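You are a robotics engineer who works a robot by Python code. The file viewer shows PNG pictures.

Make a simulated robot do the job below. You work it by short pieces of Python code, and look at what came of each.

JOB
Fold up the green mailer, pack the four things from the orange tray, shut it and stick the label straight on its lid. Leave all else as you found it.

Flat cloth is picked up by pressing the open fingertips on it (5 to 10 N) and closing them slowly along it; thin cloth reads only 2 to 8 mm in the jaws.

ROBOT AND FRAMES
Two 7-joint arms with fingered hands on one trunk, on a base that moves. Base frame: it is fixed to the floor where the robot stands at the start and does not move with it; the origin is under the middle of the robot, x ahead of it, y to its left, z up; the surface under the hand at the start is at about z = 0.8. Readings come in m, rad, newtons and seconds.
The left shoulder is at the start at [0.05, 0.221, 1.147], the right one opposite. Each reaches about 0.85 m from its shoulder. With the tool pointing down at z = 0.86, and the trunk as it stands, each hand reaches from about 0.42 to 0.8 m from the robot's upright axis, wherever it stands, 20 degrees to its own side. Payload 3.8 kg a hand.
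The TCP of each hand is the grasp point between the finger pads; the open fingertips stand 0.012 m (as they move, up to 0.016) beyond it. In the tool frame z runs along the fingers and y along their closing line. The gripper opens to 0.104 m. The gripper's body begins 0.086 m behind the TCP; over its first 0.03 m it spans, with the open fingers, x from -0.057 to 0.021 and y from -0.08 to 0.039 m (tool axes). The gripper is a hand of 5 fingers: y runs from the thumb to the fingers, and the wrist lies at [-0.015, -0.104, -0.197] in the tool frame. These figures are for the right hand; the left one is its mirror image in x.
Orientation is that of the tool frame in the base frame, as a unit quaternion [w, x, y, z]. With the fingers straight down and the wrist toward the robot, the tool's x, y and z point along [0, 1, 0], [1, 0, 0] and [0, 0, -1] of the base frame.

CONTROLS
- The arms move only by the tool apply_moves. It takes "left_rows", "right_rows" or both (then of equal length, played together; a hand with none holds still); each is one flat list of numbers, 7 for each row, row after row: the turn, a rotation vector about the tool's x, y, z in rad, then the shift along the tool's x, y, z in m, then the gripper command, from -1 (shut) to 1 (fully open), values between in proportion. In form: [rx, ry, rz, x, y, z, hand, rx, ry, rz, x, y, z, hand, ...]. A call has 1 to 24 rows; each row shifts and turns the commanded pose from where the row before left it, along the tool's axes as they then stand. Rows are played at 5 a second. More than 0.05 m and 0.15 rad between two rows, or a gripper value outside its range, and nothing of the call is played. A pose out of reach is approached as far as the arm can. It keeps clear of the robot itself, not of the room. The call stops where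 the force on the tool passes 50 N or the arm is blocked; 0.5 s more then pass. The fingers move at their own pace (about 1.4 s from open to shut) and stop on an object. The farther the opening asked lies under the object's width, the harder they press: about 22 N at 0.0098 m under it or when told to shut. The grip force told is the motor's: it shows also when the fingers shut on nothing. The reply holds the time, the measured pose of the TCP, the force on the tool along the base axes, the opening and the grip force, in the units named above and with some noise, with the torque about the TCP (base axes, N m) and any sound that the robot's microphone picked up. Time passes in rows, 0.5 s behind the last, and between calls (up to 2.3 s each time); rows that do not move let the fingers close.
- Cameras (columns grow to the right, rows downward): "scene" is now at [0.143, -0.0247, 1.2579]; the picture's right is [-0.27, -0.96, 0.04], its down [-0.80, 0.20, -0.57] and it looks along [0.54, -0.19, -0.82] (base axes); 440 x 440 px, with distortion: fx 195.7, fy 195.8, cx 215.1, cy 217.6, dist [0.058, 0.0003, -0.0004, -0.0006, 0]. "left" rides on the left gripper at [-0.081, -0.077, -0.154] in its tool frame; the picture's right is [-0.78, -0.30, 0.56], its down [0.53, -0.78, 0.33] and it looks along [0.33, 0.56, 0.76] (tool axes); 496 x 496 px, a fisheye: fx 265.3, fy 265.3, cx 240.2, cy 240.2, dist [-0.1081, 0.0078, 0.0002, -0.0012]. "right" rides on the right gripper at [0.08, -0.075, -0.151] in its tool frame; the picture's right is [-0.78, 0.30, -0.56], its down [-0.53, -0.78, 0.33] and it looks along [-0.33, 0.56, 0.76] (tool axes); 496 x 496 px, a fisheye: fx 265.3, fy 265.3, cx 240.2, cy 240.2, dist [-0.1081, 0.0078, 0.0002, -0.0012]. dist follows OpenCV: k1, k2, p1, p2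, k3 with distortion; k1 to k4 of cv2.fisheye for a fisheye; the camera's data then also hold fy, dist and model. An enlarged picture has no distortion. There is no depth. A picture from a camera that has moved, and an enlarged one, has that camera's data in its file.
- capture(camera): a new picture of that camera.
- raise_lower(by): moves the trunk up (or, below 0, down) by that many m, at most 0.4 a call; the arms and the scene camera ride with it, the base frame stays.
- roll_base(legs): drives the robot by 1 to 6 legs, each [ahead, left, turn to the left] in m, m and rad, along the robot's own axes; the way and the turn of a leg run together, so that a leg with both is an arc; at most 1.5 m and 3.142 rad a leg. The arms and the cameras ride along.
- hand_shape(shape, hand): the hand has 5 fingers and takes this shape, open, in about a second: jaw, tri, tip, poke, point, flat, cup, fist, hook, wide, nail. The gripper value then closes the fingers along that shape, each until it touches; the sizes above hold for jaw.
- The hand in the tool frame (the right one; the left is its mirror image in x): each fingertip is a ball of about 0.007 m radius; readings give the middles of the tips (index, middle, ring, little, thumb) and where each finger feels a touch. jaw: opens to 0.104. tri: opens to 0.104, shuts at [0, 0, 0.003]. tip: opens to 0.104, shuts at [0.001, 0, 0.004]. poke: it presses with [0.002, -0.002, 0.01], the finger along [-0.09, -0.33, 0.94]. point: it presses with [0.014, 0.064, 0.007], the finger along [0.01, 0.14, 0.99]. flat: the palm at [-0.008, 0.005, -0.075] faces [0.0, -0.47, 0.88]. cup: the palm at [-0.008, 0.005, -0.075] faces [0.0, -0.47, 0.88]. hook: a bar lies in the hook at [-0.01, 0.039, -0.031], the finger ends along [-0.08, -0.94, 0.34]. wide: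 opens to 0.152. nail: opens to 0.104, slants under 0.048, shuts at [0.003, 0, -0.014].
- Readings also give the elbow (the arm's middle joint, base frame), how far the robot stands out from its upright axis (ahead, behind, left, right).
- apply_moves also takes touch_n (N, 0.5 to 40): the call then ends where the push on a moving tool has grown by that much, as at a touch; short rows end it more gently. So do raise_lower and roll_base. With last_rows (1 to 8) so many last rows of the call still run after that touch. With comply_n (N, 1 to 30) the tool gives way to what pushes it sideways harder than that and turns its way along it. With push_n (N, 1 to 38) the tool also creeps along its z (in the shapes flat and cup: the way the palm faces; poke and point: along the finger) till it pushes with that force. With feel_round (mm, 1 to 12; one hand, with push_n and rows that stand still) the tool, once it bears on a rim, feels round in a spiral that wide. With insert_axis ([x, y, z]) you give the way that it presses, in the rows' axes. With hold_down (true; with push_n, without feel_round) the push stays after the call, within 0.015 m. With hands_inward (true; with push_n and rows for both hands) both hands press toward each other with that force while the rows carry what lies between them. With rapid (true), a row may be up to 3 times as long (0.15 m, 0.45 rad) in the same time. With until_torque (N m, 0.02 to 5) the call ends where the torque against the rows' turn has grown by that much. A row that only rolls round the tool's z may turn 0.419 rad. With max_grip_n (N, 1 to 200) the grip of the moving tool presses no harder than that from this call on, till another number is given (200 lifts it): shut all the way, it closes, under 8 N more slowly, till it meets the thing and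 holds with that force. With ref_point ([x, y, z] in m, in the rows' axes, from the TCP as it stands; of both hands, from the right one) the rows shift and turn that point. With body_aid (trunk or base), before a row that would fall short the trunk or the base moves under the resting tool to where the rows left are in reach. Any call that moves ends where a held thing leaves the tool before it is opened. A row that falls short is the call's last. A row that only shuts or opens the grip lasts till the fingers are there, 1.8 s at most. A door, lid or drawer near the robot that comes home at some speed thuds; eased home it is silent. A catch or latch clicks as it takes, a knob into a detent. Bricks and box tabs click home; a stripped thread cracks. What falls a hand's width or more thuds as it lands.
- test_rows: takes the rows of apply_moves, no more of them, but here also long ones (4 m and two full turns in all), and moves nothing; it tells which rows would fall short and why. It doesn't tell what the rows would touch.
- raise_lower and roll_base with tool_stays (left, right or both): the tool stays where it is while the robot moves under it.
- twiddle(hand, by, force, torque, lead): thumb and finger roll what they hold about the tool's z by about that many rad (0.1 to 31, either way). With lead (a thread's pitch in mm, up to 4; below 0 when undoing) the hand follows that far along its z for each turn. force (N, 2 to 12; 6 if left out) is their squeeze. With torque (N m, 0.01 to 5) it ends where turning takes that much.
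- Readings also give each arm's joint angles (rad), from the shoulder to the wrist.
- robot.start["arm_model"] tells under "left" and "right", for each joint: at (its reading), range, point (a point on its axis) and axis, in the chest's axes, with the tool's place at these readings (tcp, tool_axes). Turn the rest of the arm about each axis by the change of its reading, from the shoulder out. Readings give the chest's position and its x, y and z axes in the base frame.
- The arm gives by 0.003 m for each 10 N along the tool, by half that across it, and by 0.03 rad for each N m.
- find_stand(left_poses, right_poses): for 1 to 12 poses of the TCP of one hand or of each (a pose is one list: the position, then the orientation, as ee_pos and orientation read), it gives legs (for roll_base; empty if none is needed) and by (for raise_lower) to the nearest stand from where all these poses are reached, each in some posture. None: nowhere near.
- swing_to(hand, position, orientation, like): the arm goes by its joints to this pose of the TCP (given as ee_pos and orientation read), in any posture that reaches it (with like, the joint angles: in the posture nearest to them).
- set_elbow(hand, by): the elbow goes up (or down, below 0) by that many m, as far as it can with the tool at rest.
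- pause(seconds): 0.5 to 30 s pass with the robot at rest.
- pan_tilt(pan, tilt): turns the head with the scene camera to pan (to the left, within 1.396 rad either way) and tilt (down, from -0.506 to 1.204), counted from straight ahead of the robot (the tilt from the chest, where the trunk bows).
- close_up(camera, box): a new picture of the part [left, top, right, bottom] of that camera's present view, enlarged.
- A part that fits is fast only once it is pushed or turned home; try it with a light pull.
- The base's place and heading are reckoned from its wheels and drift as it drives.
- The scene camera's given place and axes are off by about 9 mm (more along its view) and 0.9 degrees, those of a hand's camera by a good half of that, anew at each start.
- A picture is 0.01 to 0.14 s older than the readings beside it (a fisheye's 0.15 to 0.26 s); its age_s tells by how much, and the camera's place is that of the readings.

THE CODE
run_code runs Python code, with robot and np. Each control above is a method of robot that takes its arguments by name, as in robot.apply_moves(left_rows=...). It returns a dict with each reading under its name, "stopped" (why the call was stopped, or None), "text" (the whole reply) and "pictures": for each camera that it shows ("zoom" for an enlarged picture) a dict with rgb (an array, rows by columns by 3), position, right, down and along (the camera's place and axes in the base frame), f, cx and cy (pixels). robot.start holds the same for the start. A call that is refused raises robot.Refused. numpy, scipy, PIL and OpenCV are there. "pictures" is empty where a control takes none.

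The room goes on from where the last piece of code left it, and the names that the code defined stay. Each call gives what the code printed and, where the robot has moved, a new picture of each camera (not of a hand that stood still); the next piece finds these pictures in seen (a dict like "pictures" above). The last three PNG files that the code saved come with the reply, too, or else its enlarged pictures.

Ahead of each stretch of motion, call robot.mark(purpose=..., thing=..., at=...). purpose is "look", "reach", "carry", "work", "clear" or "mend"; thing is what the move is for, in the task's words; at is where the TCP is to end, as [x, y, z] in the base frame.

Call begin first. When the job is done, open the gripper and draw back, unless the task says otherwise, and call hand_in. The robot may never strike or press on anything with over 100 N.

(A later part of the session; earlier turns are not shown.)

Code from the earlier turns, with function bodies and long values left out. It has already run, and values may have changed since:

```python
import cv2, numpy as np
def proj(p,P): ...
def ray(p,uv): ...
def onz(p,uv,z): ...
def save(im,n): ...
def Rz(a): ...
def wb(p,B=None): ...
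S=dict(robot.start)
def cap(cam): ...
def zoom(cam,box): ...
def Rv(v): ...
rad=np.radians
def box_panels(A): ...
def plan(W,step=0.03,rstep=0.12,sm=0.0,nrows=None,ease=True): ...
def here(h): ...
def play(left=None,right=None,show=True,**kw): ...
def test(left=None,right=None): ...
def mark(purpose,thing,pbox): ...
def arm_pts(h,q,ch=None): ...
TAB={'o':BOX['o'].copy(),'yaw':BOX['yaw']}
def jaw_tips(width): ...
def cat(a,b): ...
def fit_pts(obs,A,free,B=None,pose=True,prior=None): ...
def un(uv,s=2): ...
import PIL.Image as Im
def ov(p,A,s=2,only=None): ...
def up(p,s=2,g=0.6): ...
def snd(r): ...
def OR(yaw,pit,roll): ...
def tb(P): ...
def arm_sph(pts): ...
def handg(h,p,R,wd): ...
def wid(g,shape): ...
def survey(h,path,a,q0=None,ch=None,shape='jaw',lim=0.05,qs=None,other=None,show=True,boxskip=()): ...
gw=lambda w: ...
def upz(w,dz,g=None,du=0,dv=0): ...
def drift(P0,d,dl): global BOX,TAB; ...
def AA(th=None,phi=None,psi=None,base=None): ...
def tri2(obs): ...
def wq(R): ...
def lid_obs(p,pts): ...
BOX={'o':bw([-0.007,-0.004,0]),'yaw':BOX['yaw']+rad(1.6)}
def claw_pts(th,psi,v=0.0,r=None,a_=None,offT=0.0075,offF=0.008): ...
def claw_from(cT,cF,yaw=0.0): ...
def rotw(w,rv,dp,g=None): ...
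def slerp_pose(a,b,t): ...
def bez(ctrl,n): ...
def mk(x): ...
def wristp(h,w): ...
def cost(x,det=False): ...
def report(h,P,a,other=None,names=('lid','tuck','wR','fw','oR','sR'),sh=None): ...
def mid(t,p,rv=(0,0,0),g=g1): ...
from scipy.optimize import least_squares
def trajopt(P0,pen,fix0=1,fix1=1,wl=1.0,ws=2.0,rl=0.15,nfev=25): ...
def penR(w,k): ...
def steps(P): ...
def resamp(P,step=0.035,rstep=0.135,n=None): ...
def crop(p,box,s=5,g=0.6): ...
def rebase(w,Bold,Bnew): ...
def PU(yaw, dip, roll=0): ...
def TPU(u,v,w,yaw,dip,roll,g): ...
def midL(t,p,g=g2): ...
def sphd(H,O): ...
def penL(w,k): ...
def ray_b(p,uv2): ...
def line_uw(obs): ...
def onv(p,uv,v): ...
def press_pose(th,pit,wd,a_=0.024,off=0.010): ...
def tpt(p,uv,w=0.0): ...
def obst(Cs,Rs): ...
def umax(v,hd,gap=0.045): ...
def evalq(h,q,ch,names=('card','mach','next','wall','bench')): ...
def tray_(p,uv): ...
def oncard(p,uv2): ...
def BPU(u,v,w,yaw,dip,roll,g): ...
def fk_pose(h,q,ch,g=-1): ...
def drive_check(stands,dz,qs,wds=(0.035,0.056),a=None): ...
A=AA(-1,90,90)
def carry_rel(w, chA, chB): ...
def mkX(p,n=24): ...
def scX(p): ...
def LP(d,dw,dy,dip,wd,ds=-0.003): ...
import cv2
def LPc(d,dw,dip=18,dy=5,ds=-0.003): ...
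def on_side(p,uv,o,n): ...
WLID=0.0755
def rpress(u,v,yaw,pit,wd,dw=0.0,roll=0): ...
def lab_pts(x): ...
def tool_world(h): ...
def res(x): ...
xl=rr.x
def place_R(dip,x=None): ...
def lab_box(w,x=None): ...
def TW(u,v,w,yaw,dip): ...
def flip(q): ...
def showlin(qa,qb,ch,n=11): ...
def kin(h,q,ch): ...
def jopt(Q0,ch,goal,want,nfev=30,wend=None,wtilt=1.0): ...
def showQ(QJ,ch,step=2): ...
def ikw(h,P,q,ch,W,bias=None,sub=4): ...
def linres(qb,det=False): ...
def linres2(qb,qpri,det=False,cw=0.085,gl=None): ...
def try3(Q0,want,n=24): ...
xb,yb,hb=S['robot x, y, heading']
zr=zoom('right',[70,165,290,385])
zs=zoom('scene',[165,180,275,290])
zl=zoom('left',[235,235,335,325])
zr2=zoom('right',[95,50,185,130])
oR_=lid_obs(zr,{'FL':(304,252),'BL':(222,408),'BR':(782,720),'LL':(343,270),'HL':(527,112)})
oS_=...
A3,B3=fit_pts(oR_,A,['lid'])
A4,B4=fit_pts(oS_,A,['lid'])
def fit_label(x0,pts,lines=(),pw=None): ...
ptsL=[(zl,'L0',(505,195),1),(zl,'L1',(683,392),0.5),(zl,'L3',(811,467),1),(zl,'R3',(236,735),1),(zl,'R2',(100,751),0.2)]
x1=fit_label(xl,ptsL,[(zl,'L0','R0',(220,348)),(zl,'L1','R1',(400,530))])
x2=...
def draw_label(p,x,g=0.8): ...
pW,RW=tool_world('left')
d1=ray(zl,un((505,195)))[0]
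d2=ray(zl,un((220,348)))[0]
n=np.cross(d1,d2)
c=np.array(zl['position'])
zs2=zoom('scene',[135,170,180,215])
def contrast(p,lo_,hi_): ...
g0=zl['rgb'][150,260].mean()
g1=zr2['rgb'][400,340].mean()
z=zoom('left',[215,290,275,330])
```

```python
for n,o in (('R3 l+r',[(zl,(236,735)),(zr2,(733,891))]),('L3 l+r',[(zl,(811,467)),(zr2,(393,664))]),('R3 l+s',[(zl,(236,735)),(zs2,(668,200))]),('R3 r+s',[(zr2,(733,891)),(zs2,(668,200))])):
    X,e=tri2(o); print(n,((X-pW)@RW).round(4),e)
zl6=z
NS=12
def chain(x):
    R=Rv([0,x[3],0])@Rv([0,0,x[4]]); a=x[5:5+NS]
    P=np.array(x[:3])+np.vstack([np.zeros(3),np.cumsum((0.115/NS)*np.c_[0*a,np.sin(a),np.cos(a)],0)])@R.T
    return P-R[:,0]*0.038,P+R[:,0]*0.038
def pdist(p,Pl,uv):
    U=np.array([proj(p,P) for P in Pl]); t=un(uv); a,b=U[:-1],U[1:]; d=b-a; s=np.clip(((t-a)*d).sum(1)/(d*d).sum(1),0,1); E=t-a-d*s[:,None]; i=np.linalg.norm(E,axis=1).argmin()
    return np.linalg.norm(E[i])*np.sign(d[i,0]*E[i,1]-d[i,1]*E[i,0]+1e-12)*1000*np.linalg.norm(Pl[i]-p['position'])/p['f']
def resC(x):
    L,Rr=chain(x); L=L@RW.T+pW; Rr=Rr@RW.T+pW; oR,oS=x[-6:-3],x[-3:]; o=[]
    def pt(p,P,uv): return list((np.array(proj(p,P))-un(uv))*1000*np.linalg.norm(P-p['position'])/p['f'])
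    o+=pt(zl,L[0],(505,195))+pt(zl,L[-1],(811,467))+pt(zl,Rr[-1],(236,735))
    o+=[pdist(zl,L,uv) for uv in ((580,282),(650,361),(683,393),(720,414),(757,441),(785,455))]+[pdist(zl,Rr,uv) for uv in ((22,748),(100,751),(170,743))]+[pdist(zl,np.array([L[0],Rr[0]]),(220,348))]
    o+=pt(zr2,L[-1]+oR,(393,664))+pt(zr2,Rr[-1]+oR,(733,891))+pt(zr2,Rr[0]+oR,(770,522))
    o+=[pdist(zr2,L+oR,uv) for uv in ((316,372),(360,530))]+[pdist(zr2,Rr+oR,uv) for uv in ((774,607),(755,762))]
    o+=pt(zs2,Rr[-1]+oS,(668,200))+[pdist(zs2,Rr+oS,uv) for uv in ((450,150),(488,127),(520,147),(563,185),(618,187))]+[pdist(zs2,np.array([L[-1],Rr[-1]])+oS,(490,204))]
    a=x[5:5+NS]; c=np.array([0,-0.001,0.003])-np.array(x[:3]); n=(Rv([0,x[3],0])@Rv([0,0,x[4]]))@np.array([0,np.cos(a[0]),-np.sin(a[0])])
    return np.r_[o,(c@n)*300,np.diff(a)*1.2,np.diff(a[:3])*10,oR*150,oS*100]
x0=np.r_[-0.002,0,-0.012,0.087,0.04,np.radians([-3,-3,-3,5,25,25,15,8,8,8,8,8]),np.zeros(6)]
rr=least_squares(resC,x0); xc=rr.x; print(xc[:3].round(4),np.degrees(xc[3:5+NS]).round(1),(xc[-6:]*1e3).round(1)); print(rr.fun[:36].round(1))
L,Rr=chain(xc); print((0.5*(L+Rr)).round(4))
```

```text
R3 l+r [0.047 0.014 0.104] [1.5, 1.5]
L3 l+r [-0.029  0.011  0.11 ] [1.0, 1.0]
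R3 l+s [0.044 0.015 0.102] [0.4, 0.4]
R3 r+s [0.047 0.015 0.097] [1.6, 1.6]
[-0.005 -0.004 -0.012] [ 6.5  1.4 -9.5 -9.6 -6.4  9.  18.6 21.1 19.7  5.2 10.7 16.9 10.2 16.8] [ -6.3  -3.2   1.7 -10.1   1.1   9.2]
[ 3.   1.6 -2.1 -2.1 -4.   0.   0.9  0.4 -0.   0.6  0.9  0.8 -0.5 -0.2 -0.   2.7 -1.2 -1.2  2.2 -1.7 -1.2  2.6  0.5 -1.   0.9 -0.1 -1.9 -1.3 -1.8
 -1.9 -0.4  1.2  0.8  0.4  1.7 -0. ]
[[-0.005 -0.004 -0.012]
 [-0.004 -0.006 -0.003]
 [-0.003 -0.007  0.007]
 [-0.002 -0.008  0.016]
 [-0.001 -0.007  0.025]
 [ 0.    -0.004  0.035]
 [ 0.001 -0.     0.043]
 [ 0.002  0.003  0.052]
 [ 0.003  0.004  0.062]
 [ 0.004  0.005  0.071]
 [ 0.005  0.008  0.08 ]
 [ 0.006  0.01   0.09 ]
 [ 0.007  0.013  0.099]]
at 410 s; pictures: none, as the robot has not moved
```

```python
Bn={'o':0.5*(B3['o']+B4['o']),'yaw':0.5*(B3['yaw']+B4['yaw'])}
P0=tb(BOX['o'])[:2]; d_=tb(Bn['o'])[:2]-P0; drift(P0,d_,np.degrees(Bn['yaw']-BOX['yaw'])); print(BOX,Bn)
stN=tuple(tb([xb,yb,0.8])[:2])+(float(np.degrees(hb-TAB['yaw'])),); print(np.round(stN,3))
xl=x2.copy(); A=AA(-1,90,90)
RP,a_=place_R(30); print(a_)
L,Rr=lab_box((np.zeros(3),RP,-1)); C_=0.5*(L+Rr); print(C_[3])
UF=0.061; VL=-0.02
plT=(np.array([UF-C_[3,0],VL-C_[3,1],WLID-C_[3,2]]),RP,-1.0); plH=(np.array([UF-0.094,plT[0][1],WLID+0.039]),RP,-1.0); print(plT[0],plH[0])
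def rpress(u,v,yaw,pit,wd,dw=0.0,roll=0):
    R=OR(yaw,pit,roll); T=jaw_tips(wd)[[0,1,2,4]]; X=T@R.T
    return (np.array([u-X[1,0],v-0.5*(X[1,1]+X[3,1]),WLID+0.0075+dw-X[:,2].min()]),R,gw(wd))
HLp=handg('left',plH[0],plH[1],0.001); pn=box_panels(A)
qL0=np.array(S['left_joint angles']); qRn=np.array(S['right_joint angles'])
for yaw in (90,98,106):
    w=rpress(0.053,VL,yaw,0,0.024); H=handg('right',w[0],w[1],0.024)
    d=(np.linalg.norm(H[0][:,None]-HLp[0][None],axis=-1)-H[1][:,None]-HLp[1][None]); i,j=np.unravel_index(d.argmin(),d.shape); print(yaw,H[2][i],HLp[2][j],round(float(d.min()),3),(jaw_tips(0.024)@w[1].T+w[0]).round(3)[[0,1,2,4]].tolist())
cL=here('left'); cL=(cL[0],cL[1],-1.0); cR=here('right'); cR=(cR[0],cR[1],gw(0.056))
prs=rpress(0.053,VL,98,0,0.024); hovR=upz(prs,0.04,dv=-0.085); hovL=upz(plT,0.022)
PRh=plan([cR,slerp_pose(cR,hovR,0.5)[0:1]+slerp_pose(cR,hovR,0.5)[1:],hovR],step=0.04,rstep=0.135)
n=len(PRh)-1
mR=slerp_pose(cR,hovR,0.45); mR=(mR[0]+[0.0,-0.03,0.012],mR[1],mR[2])
PRh=plan([cR,mR,hovR],step=0.04,rstep=0.135,sm=0.06); n=len(PRh)-1
mL=slerp_pose(cL,hovL,0.6); mL=(mL[0]+[0,0,0.015],mL[1],mL[2])
PLh=[cL]*4+plan([cL,mL,hovL],step=0.04,rstep=0.135,sm=0.06,nrows=n-4)
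print(n,len(PLh)-1,steps(PLh).max(0),steps(PRh).max(0))
QR,_,_,_=survey('right',PRh,A,shape='wide',lim=0.08)
OH=[cat(handg('right',w[0],w[1],wid(w[2],'wide')),arm_sph(arm_pts('right',q,None)[2])) for w,q in zip(PRh,QR)]
QL,_,_,_=survey('left',PLh,A,shape='wide',lim=0.08,other=OH)
print(test(left=PLh,right=PRh)['text'][:100])
_=survey('right',[hovR,upz(prs,0.03),prs,upz(prs,0,du=-0.1)],A,q0=QR[-1],shape='wide',lim=0.0)
_=survey('left',[hovL,plT,plH],A,q0=QL[-1],shape='wide',lim=0.02)
```

```text
{'o': array([ 0.462, -0.263,  0.8  ]), 'yaw': np.float64(-0.46412075736349057)} {'o': array([ 0.462, -0.263,  0.8  ]), 'yaw': np.float64(-0.46412075736349057)}
[-0.461 -0.148  5.954]
[5.856 0.37 ]
[ 0.086  0.001 -0.065]
[-0.025 -0.021  0.141] [-0.033 -0.021  0.114]
90 cam wrist 0.031 [[0.036, -0.0, 0.083], [0.053, -0.001, 0.083], [0.069, 0.0, 0.087], [0.042, -0.039, 0.084]]
98 cam wrist 0.049 [[0.036, -0.002, 0.083], [0.053, 0.0, 0.083], [0.069, 0.003, 0.087], [0.048, -0.04, 0.084]]
106 index thumb 0.05 [[0.037, -0.004, 0.083], [0.053, 0.0, 0.083], [0.068, 0.006, 0.087], [0.053, -0.04, 0.084]]
14 14 [0.024 0.022] [0.017 0.13 ]
  n 14 ikerr 0.0 margins [1.07 0.45 1.75 0.21 1.54 0.49 1.9 ] qend [ 0.91  0.42 -0.61  1.23  1.32 -1.52 -1.1 ] elbow [-0.177 -0.444  0.27 ]
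    lid:middle 36@14 sR:index 39@14 iR:index 40@14 wR:index 40@14 bw:ring 41@14 oR:thumb 43@14 ebR:index 47@14 fw:thumb 57@5 tuck:thumb 58@6 efR:thumb 60@9
  n 14 ikerr 0.2 margins [1.4  0.73 0.9  0.53 0.73 0.6  1.57] qend [ 1.5   0.33 -1.66  1.78 -2.13  1.4   1.44] elbow [-0.18   0.173  0.391]
    other:ring 40@13 lid:middle 55@14 tuck:middle 56@14 fw:middle 57@14 iR:ring 77@14 sR:ring 77@14 wR:ring 78@14
TEST 14 rows: every row is in reach
left fingertips at the last pose, as now bent (base frame): [[0.433, -0.264, 0.958], [0.425, -0.28, 0.957], [0.419, -0.295, 0.963], [0.403, -0.306, 0.968], [0.434, -0.271, 0.967]]
right fingertips at the last pose, as now bent (base frame): [[0.461, -0.342, 0.923], [0.476, -0.348, 0.923], [0.492, -0.351, 0.927], [0.508, -0.355, 0.939], [0.444, -0.411, 0.924]]
every row is in reach
left fingertips at the last pose, as now bent (base frame): [[0.433, -0.264, 0
  n 3 ikerr 0.1 margins [1.86 0.62 1.84 0.94 1.54 0.49 1.89] qend [ 0.71  0.39 -0.72  1.57  1.18 -1.38 -0.83] elbow [-0.214 -0.436  0.224]
    lid:middle -4@2 tuck:index -1@3
  n 2 ikerr 0.2 margins [1.47 0.73 0.83 0.73 0.65 0.6  1.53] qend [ 1.43  0.32 -1.73  1.76 -2.22  1.34  1.47] elbow [-0.183  0.17   0.369]
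    lid:middle 8@2 fw:middle 8@2 tuck:middle 9@2
at 410 s; pictures: scene
```

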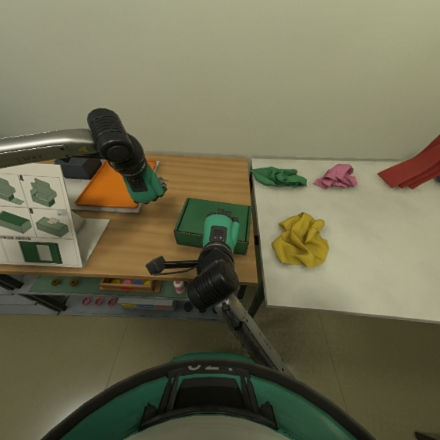

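```python
def labdense(w):
    L,Rr=lab_box(w); return np.array([(L[i]*(1-t)+L[i+1]*t)*(1-s)+(Rr[i]*(1-t)+Rr[i+1]*t)*s for i in range(3) for t in (0,.33,.66,1) for s in (0,.5,1)])
dl_=[sphd((labdense(w),np.zeros(36)),O) for w,O in zip(PLh,OH)]; print(np.round(dl_,3))
if min(dl_)>0.012:
    mark('carry','label',hovL[0])
    r=play(left=PLh,right=PRh); pL=PLh; pR=PRh
    pic=cap('scene'); pl=cap('left'); pr=cap('right')
    zl=zoom('left',[130,150,370,390]); zr=zoom('right',[60,130,320,390])
    save(np.hstack([up(zl,2,0.7),up(zr,2,0.7)]),'o.png'); save(np.hstack([ov(pl,A,2),ov(pr,A,2)]),'o2.png')
```

```text
[0.165 0.166 0.17  0.174 0.18  0.175 0.157 0.137 0.114 0.091 0.066 0.044 0.026 0.015 0.011]
at 410 s; pictures: none, as the robot has not moved
```

```python
hovR=upz(prs,0.036,dv=-0.098)
mR=slerp_pose(cR,hovR,0.45); mR=(mR[0]+[0.0,-0.03,0.012],mR[1],mR[2])
PRh=plan([cR,mR,hovR],step=0.04,rstep=0.135,sm=0.06,nrows=14)
QR,_,_,_=survey('right',PRh,A,shape='wide',lim=0.05)
OH=[cat(handg('right',w[0],w[1],wid(w[2],'wide')),arm_sph(arm_pts('right',q,None)[2])) for w,q in zip(PRh,QR)]
dl_=[sphd((labdense(w),np.zeros(36)),O) for w,O in zip(PLh,OH)]; print(np.round(dl_,3))
if min(dl_)>0.015:
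    mark('carry','label',hovL[0])
    r=play(left=PLh,right=PRh); pL=PLh; pR=PRh
    pic=cap('scene'); pl=cap('left'); pr=cap('right')
    zl=zoom('left',[130,150,370,390]); zr=zoom('right',[60,130,320,390])
    save(np.hstack([up(zl,2,0.7),up(zr,2,0.7)]),'o.png'); save(np.hstack([ov(pl,A,2),ov(pr,A,2)]),'o2.png')
```

```text
n 14 ikerr 0.0 margins [1.07 0.45 1.75 0.2  1.52 0.49 1.88] qend [ 0.9   0.45 -0.61  1.24  1.34 -1.52 -1.12] elbow [-0.18  -0.453  0.27 ]
    sR:index 31@14 iR:index 31@14 lid:middle 32@14 wR:index 33@14 oR:index 35@14 bw:ring 37@14 ebR:middle 38@14
[0.165 0.167 0.171 0.177 0.184 0.179 0.163 0.144 0.122 0.1   0.076 0.054 0.035 0.023 0.018]
t 413.3 stopped: None
  left box [-0.027 -0.022  0.162] F [-0.268 -0.358  0.3  ] w 0.0 gf 12.0 q [1.484, 0.335, -1.653, 1.787, -2.135, 1.408, 1.428]
  right box [ 0.044 -0.118  0.123] F [-0.671 -0.     0.3  ] w 0.0263 gf 0.0 q [0.92, 0.476, -0.66, 1.232, 1.377, -1.491, -1.117]
  | left_touch: [[-0.0061, -0.0015, 0.0043], [0.0108, 0.0001, 0.002], -, -, [-0.0017, -0.0011, 0.0028]]
  | left joints allow a turn about the tool's z of: [2.793, -1.571]
  | right joints allow a turn about the tool's z of: [2.618, -0.873]
  err left [-1.558 -0.727 -1.041] mm 0.5 deg
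  err right [-0.433  0.53  -0.2  ] mm 0.3 deg
at 413 s; pictures: scene, right, left, o.png, o2.png
```

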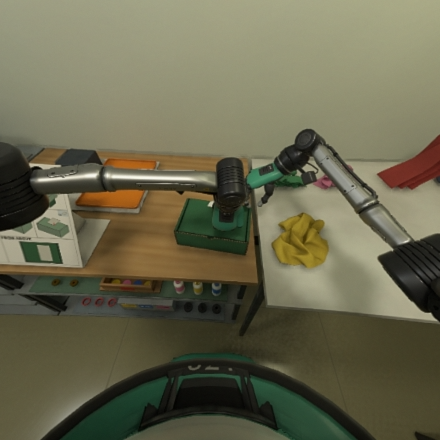

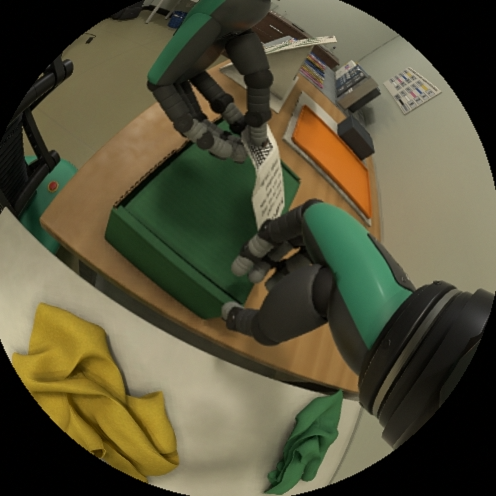

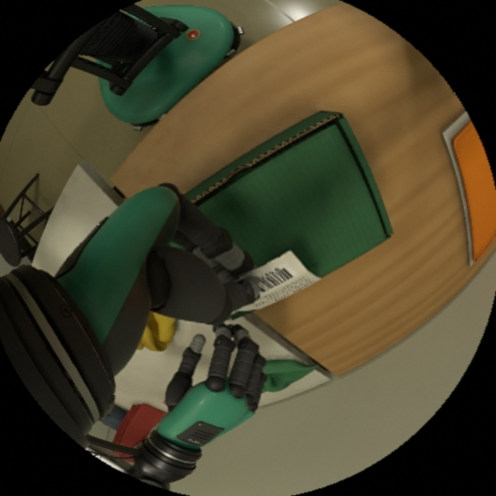

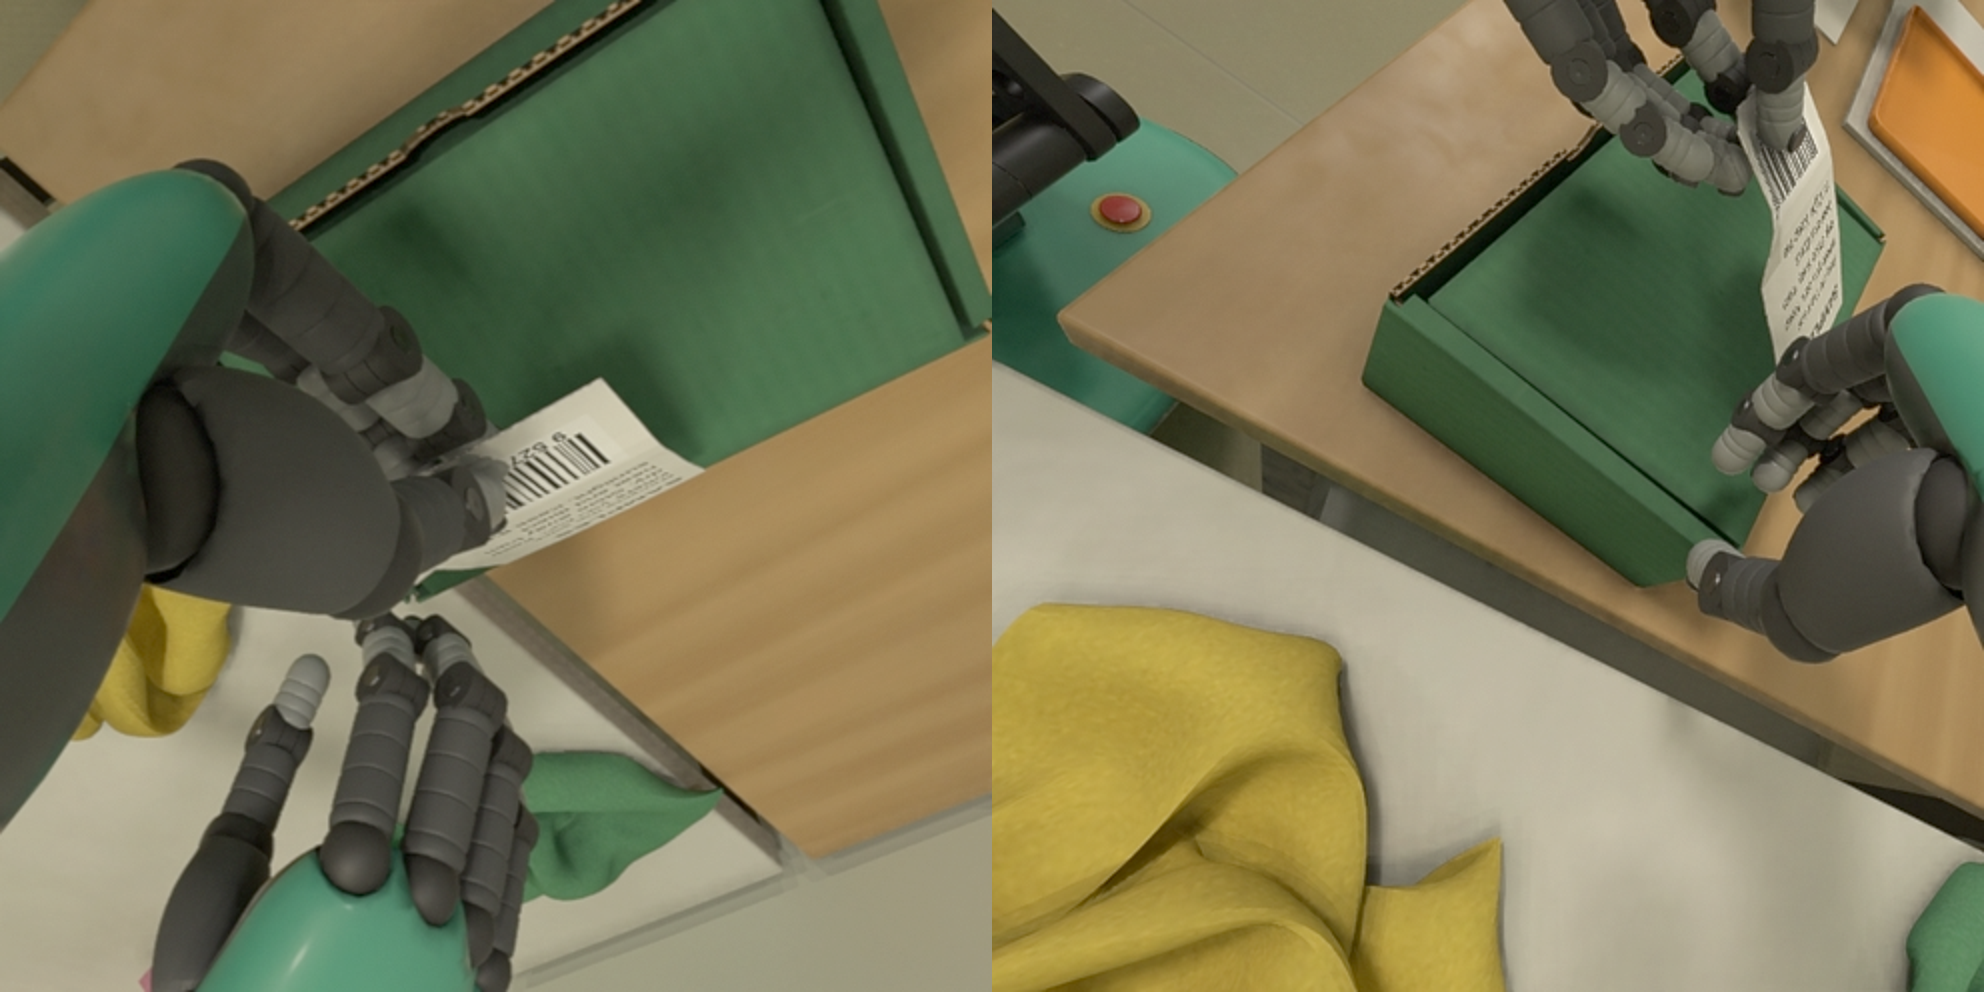

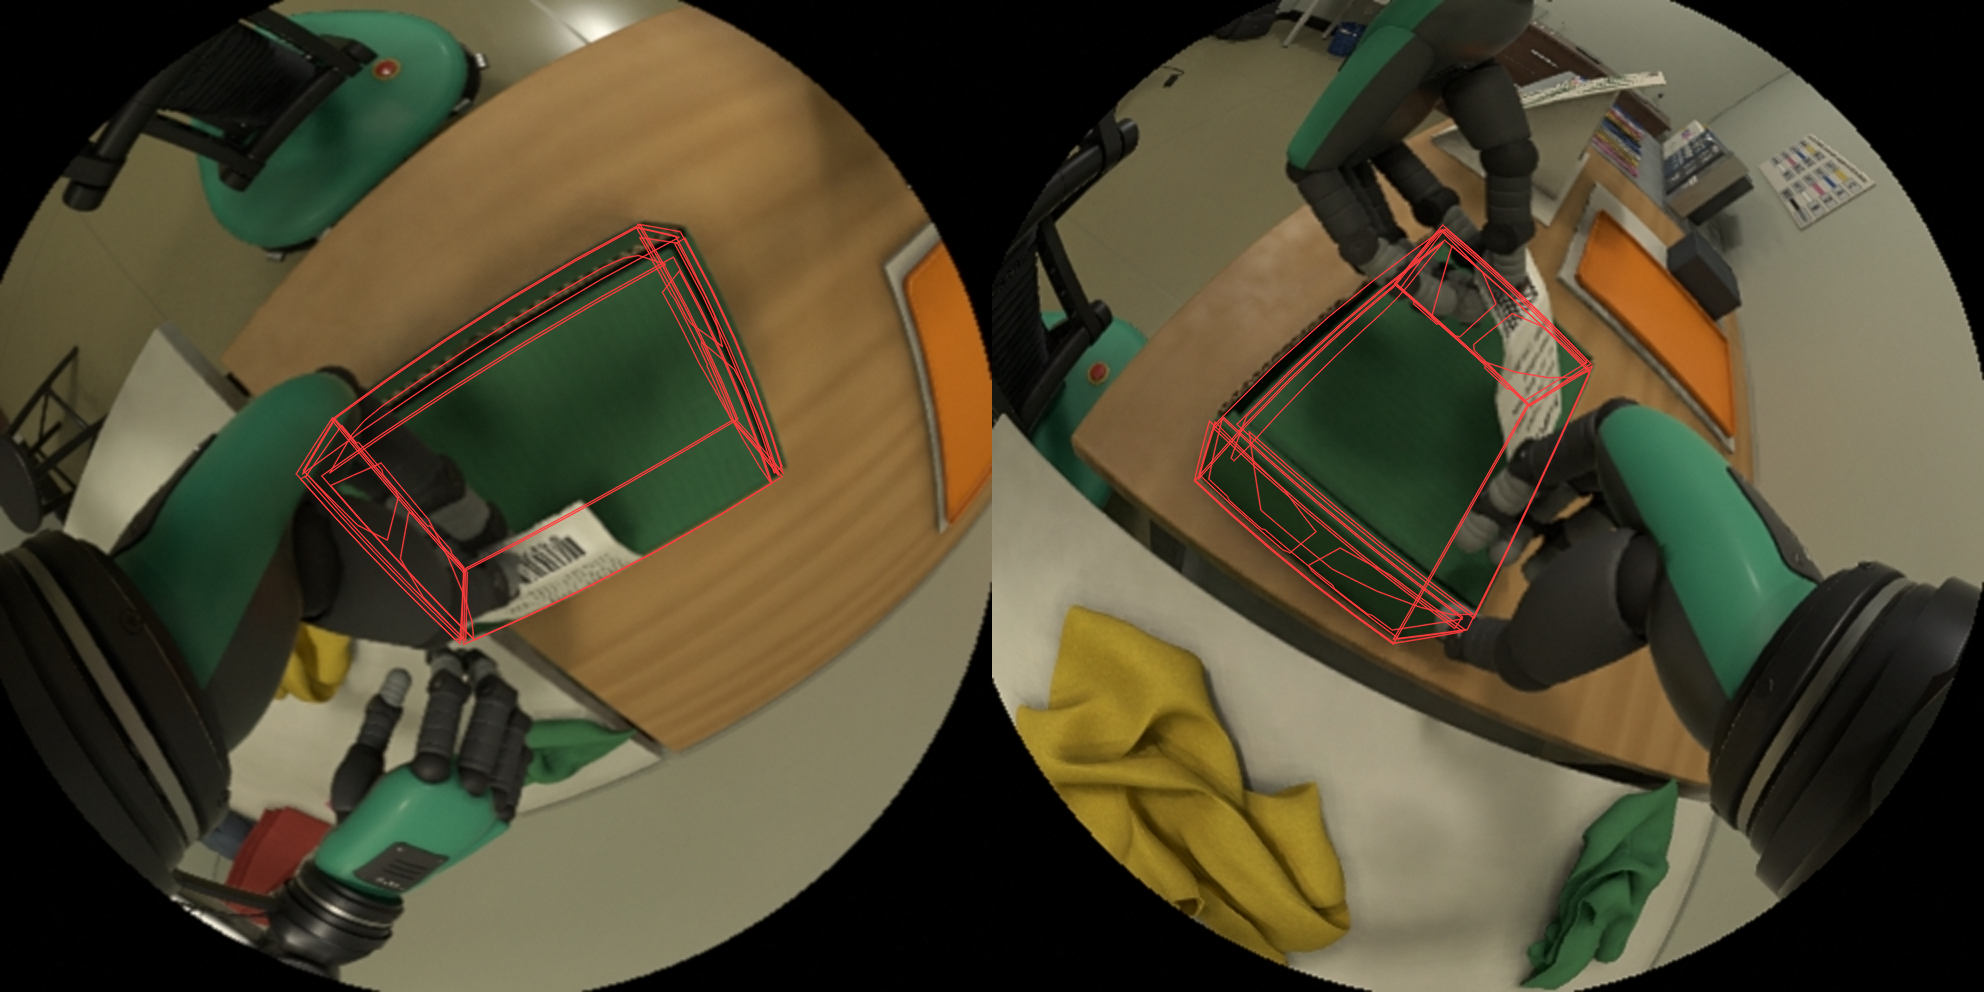

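```python
zl=zoom('left',[225,235,335,335]); zlb=zoom('left',[180,90,410,320]); zr=zoom('right',[205,115,315,255]); zrb=zoom('right',[95,130,305,330])
save(np.hstack([up(zl,2,0.8),up(zlb,2,0.55)]),'o.png'); save(np.hstack([up(zr,2,0.8),up(zrb,2,0.55)]),'o2.png')
```

```text
at 413 s; pictures: o.png, o2.png
```

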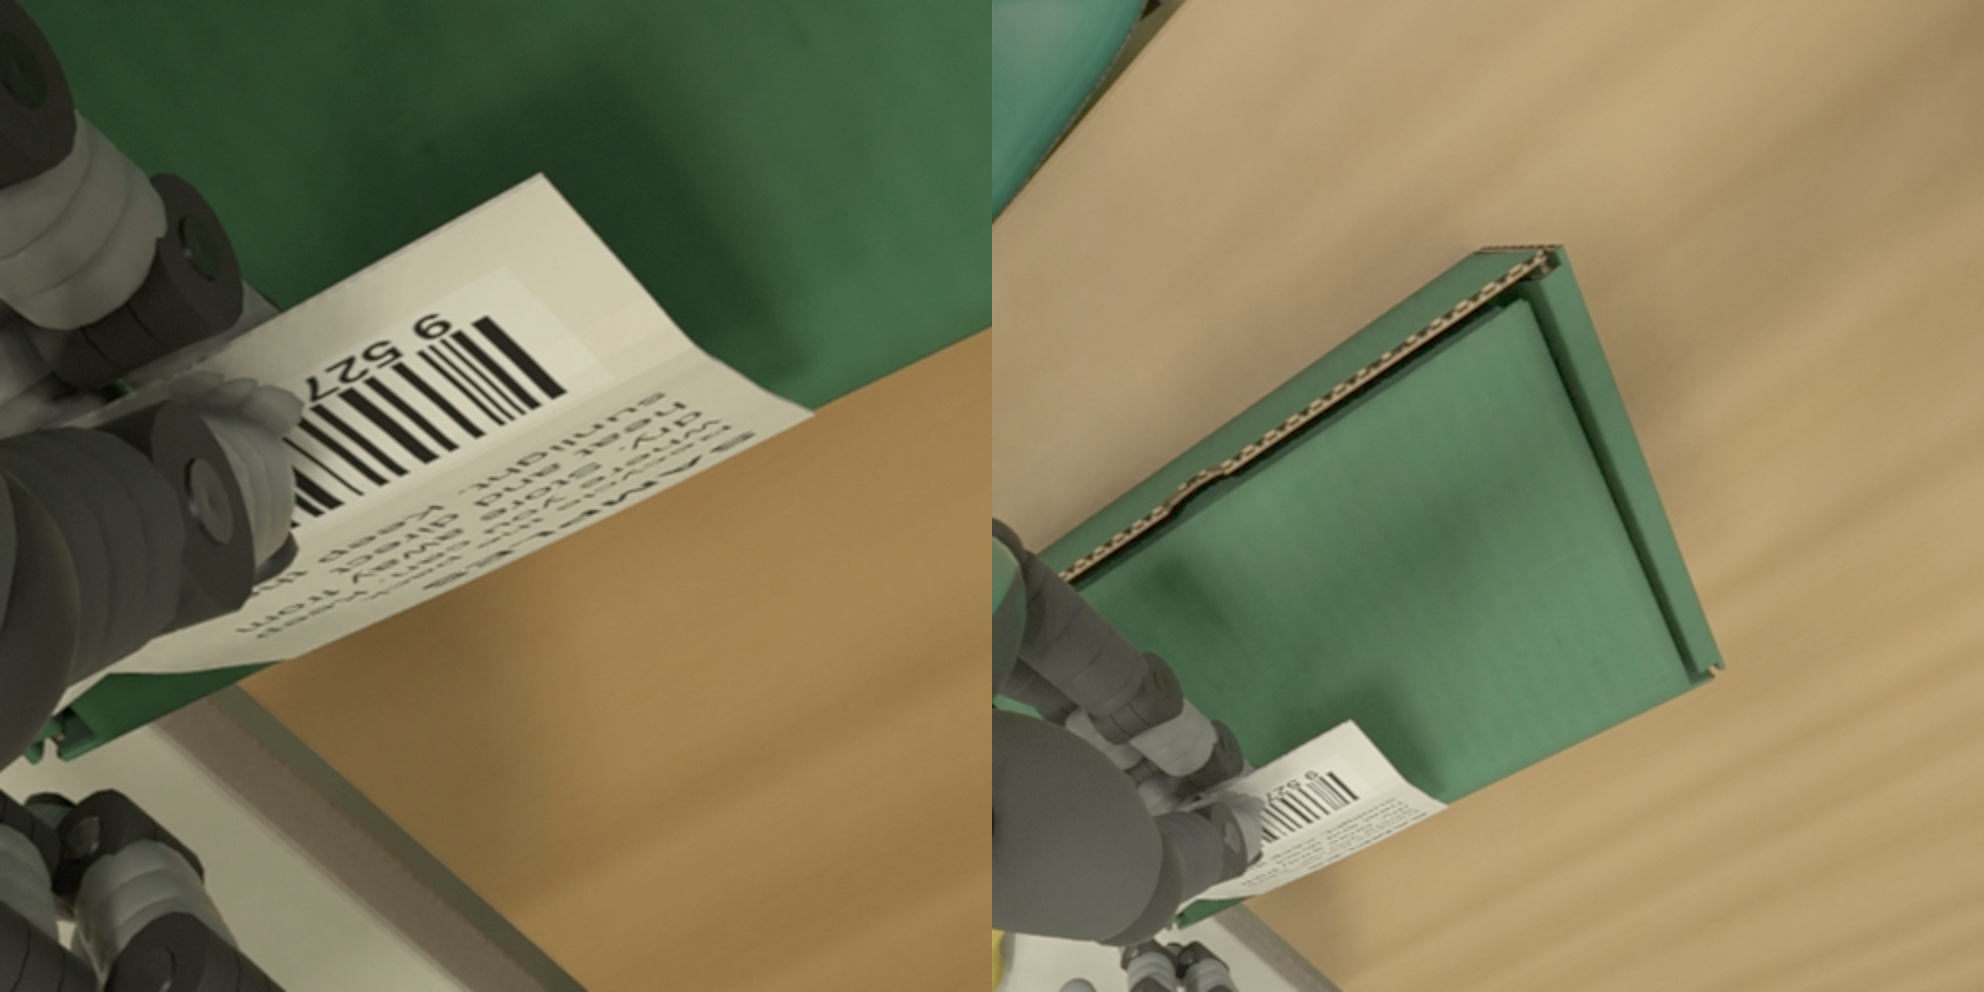

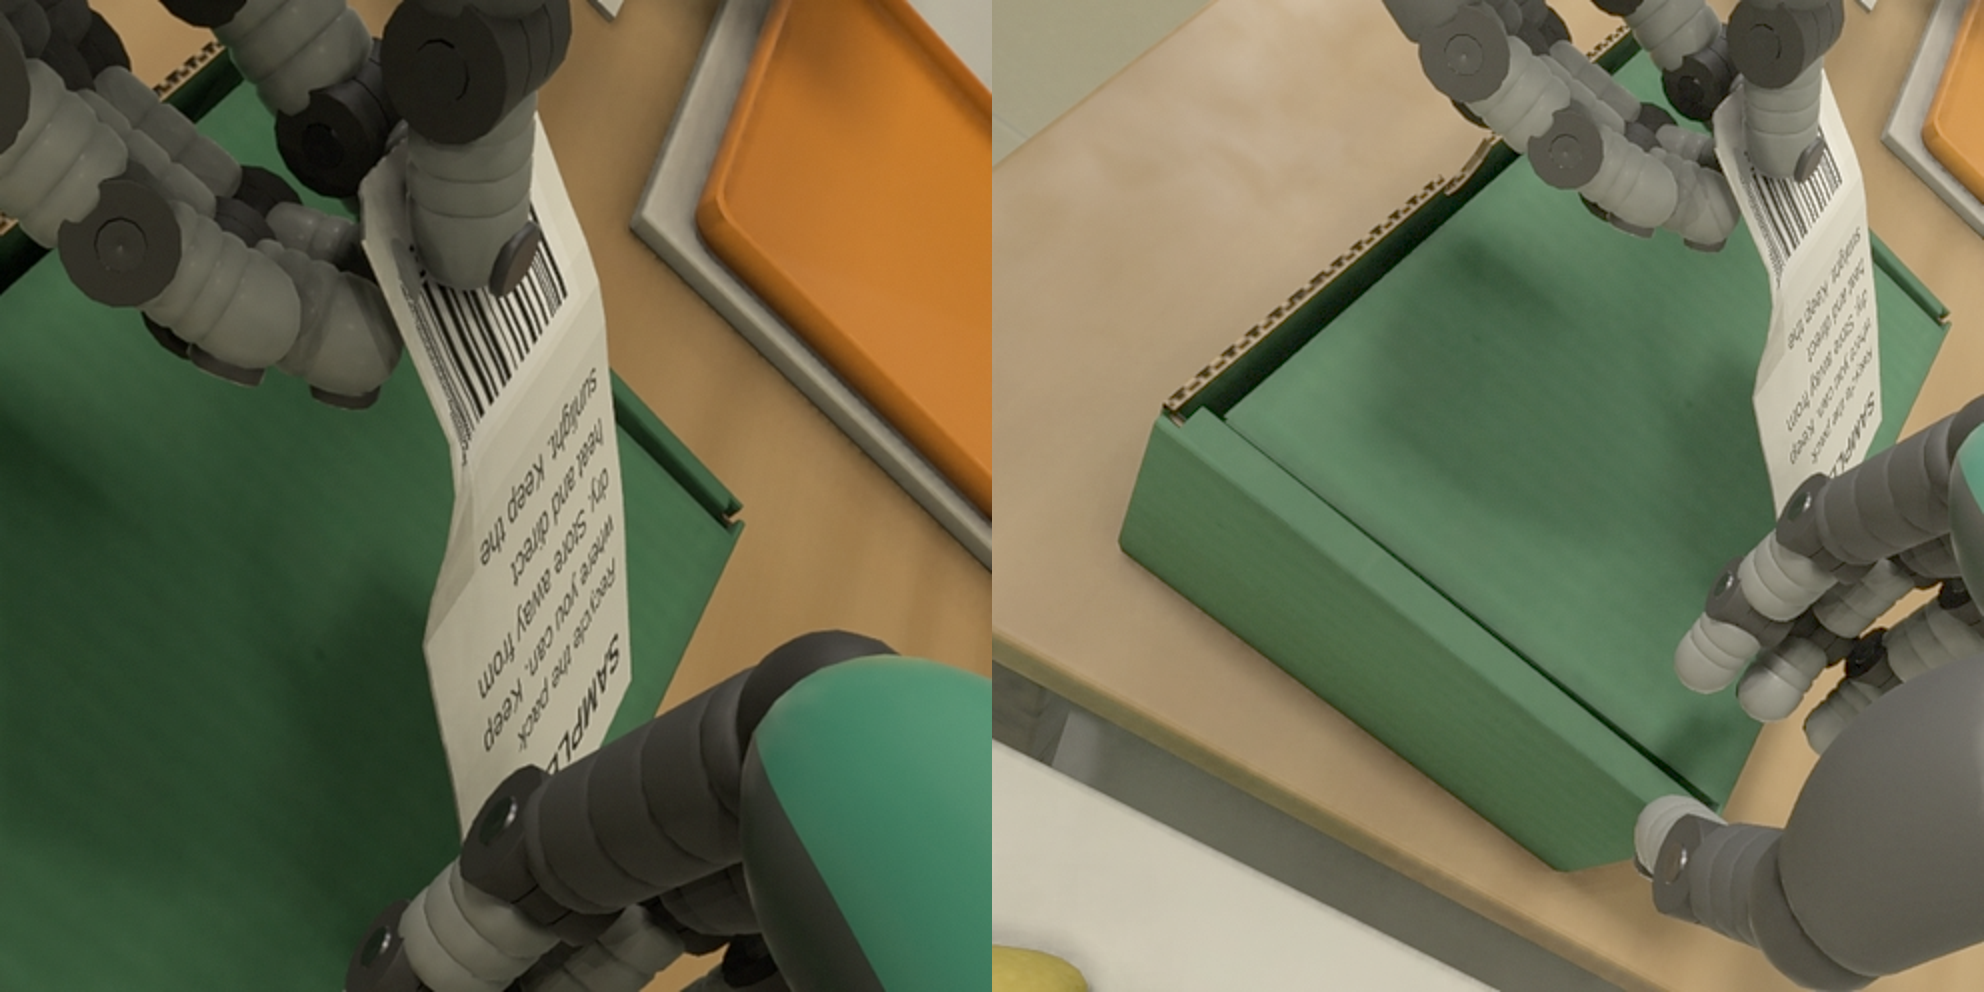

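```python
ptsL=[(zl,'L0',(541,173),1),(zl,'L1',(703,353),0.4),(zl,'L3',(815,412),1),(zl,'R3',(297,657),1),(zr,'L3',(631,682),0.3)]
x3=fit_label(xl,ptsL,[(zl,'L0','R0',(280,312))])
pW,RW=tool_world('left'); L,Rr=lab_pts(x3); Lb,Rb=wb(L@RW.T+pW),wb(Rr@RW.T+pW); print(Lb.round(4),Rb.round(4))
def onw(p,uv,w): return wb(onz(p,un(uv),0.8+w))
for n,p_,uv,w in (('back edge L',zlb,(1712-992,679),0.0765),('back edge mid',zl,(992,328),0.0765),('back edge R',zl,(62,760),0.0765),('lid FL',zlb,(1522-992,299),0.072),('lid front edge',zlb,(1090-992,590),0.072),('lid BL',zlb,(1691-992,682),0.076),('wall top L out',zlb,(1563-992,247),0.077),('wall top LB out',zlb,(1725-992,666),0.077),
    ('R: lid front',zrb,(1228-992,414),0.072),('R: lid front2',zrb,(1510-992,170),0.072),('R: back L',zrb,(1950-992,326),0.0765),('R: back',zrb,(1725-992,810),0.0765),('R: back2',zr,(655,715),0.0765),('R: wall out F',zrb,(1160-992,410),0.077)):
    print(n,onw(p_,uv,w).round(4))
X,e=tri2([(zl,(815,412)),(zr,(631,682))]); print('L3',wb(X).round(4),e)
X,e=tri2([(zlb,(1712-992,679)),(zr,(744,523))]); print('lid back-left corner',wb(X).round(4),e)
X,e=tri2([(zlb,(1725-992,666)),(zr,(741,506))]); print('wall back-left corner',wb(X).round(4),e)
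```

```text
[-0.002  0.001 -0.007] [ 4.7  2.6 -6.7 11.9 11.9] [ 0.1  0.1 -0.1  0.1  0.2  0.1 -0.1  0.1 -1.  -0.1 -0.  -0.2  0.   0.1]
[[-0.034  0.018  0.164]
 [ 0.001  0.018  0.149]
 [ 0.03   0.018  0.124]
 [ 0.058  0.017  0.098]] [[-0.034 -0.058  0.164]
 [ 0.001 -0.058  0.149]
 [ 0.029 -0.059  0.124]
 [ 0.058 -0.059  0.098]]
back edge L [0.076 0.114 0.076]
back edge mid [0.077 0.04  0.076]
back edge R [ 0.075 -0.111  0.076]
lid FL [-0.07   0.106  0.072]
lid front edge [-0.069 -0.046  0.072]
lid BL [0.073 0.107 0.076]
wall top L out [-0.076  0.119  0.077]
wall top LB out [0.073 0.119 0.077]
R: lid front [-0.067 -0.099  0.072]
R: lid front2 [-0.066  0.016  0.072]
R: back L [0.079 0.114 0.076]
R: back [ 0.08  -0.101  0.076]
R: back2 [0.08  0.045 0.076]
R: wall out F [-0.075 -0.111  0.077]
L3 [0.059 0.018 0.099] [1.7, 1.7]
lid back-left corner [0.078 0.114 0.076] [1.5, 1.5]
wall back-left corner [0.076 0.12  0.075] [1.4, 1.4]
at 413 s; pictures: none, as the robot has not moved
```

```python
c0=pL[-1]; m0=here('left')[0]; print(c0[0],m0)
RT=Rz(rad(0.3))@c0[1]
t1=(c0[0]+[0.0025,0.003,-0.022],RT,-1.0)
t2=(c0[0]+[0.0025-0.011,0.003,-0.050],RT,-1.0)
VLs=-0.0175
def dab(u,v,dw=0.0,yaw=96,pit=-5,wd=0.024):
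    R=OR(yaw,pit,0); X=jaw_tips(wd)[[0,1]]@R.T; c=X.mean(0)
    return (np.array([u-c[0],v-c[1],lidw(u)+0.0078+dw-X[:,2].min()]),R,gw(wd))
def lidw(u): return 0.0762-(0.077-u)*0.028
pre=dab(0.043,VLs,0.024)
PLd=plan([c0,t1,t2],step=0.008,rstep=0.1,sm=0.008,nrows=8)
PLd=PLd+[PLd[-1]]*3
PRd=[pR[-1]]*5+plan([pR[-1],upz(pre,0.008,dv=-0.03),pre],sm=0.02,nrows=7)
print(len(PLd),len(PRd),steps(PRd).max(0),[w[0].round(4).tolist() for w in PLd[::2]])
QR,_,_,_=survey('right',PRd,A,shape='wide',lim=0.03)
OH=[cat(handg('right',w[0],w[1],wid(w[2],'wide')),arm_sph(arm_pts('right',q,None)[2])) for w,q in zip(PRd,QR)]
QL,best,_,_=survey('left',PLd,A,shape='wide',lim=0.06,other=OH)
if min(v[0] for k,v in best.items() if k.startswith('other'))>0.02:
    mark('carry','label',t2[0])
    r=play(left=PLd,right=PRd); pL=PLd; pR=PRd; snd(r)
    zl=zoom('left',[200,200,370,370]); zr=zoom('right',[140,110,310,330])
    save(np.hstack([up(zl,2,0.7),up(zr,2,0.7)]),'o.png')
```

```text
[-0.025 -0.021  0.163] [-0.027 -0.022  0.162]
12 13 [0.014 0.025] [[-0.0255, -0.0211, 0.1627], [-0.0242, -0.0196, 0.1517], [-0.0244, -0.0181, 0.1371], [-0.0299, -0.0181, 0.1232], [-0.034, -0.0181, 0.1127], [-0.034, -0.0181, 0.1127]]
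  n 12 ikerr 0.1 margins [1.96 0.69 1.79 1.09 1.48 0.52 1.88] qend [ 1.    0.29 -0.78  1.12  1.23 -1.42 -0.98] elbow [-0.159 -0.4    0.284]
    lid:index 20@12 bw:ring 26@12
  n 11 ikerr 0.1 margins [1.49 0.73 0.84 0.74 0.63 0.6  1.53] qend [ 1.41  0.33 -1.72  1.76 -2.23  1.34  1.47] elbow [-0.185  0.173  0.367]
    fw:middle 6@8 lid:middle 7@8 tuck:middle 7@8 iR:little 43@8 wR:little 44@8 sR:little 44@8 other:thumb 45@11 efR:little 49@8 oR:little 50@8
t 416.1 stopped: None
  left box [-0.035 -0.02   0.113] F [ 0.224 -1.118  0.3  ] w 0.0 gf 12.3 q [1.405, 0.333, -1.716, 1.766, -2.229, 1.347, 1.468]
  right box [ 0.042 -0.035  0.112] F [-0.402 -0.09  -0.2  ] w 0.024 gf 0.0 q [1.004, 0.283, -0.773, 1.124, 1.225, -1.429, -0.97]
  | left_touch: [[-0.0053, -0.0013, 0.0038], [0.0104, -0.0005, 0.002], -, -, [-0.001, -0.0008, 0.004]]
  | left joints allow a turn about the tool's z of: [2.618, -2.443]
  | right joints allow a turn about the tool's z of: [1.571, -0.524]
  err left [-1.378 -1.406  0.659] mm 0.3 deg
  err right [-0.011  0.884 -0.189] mm 0.3 deg
SOUND []
at 416 s; pictures: scene, right, left, o.png
```

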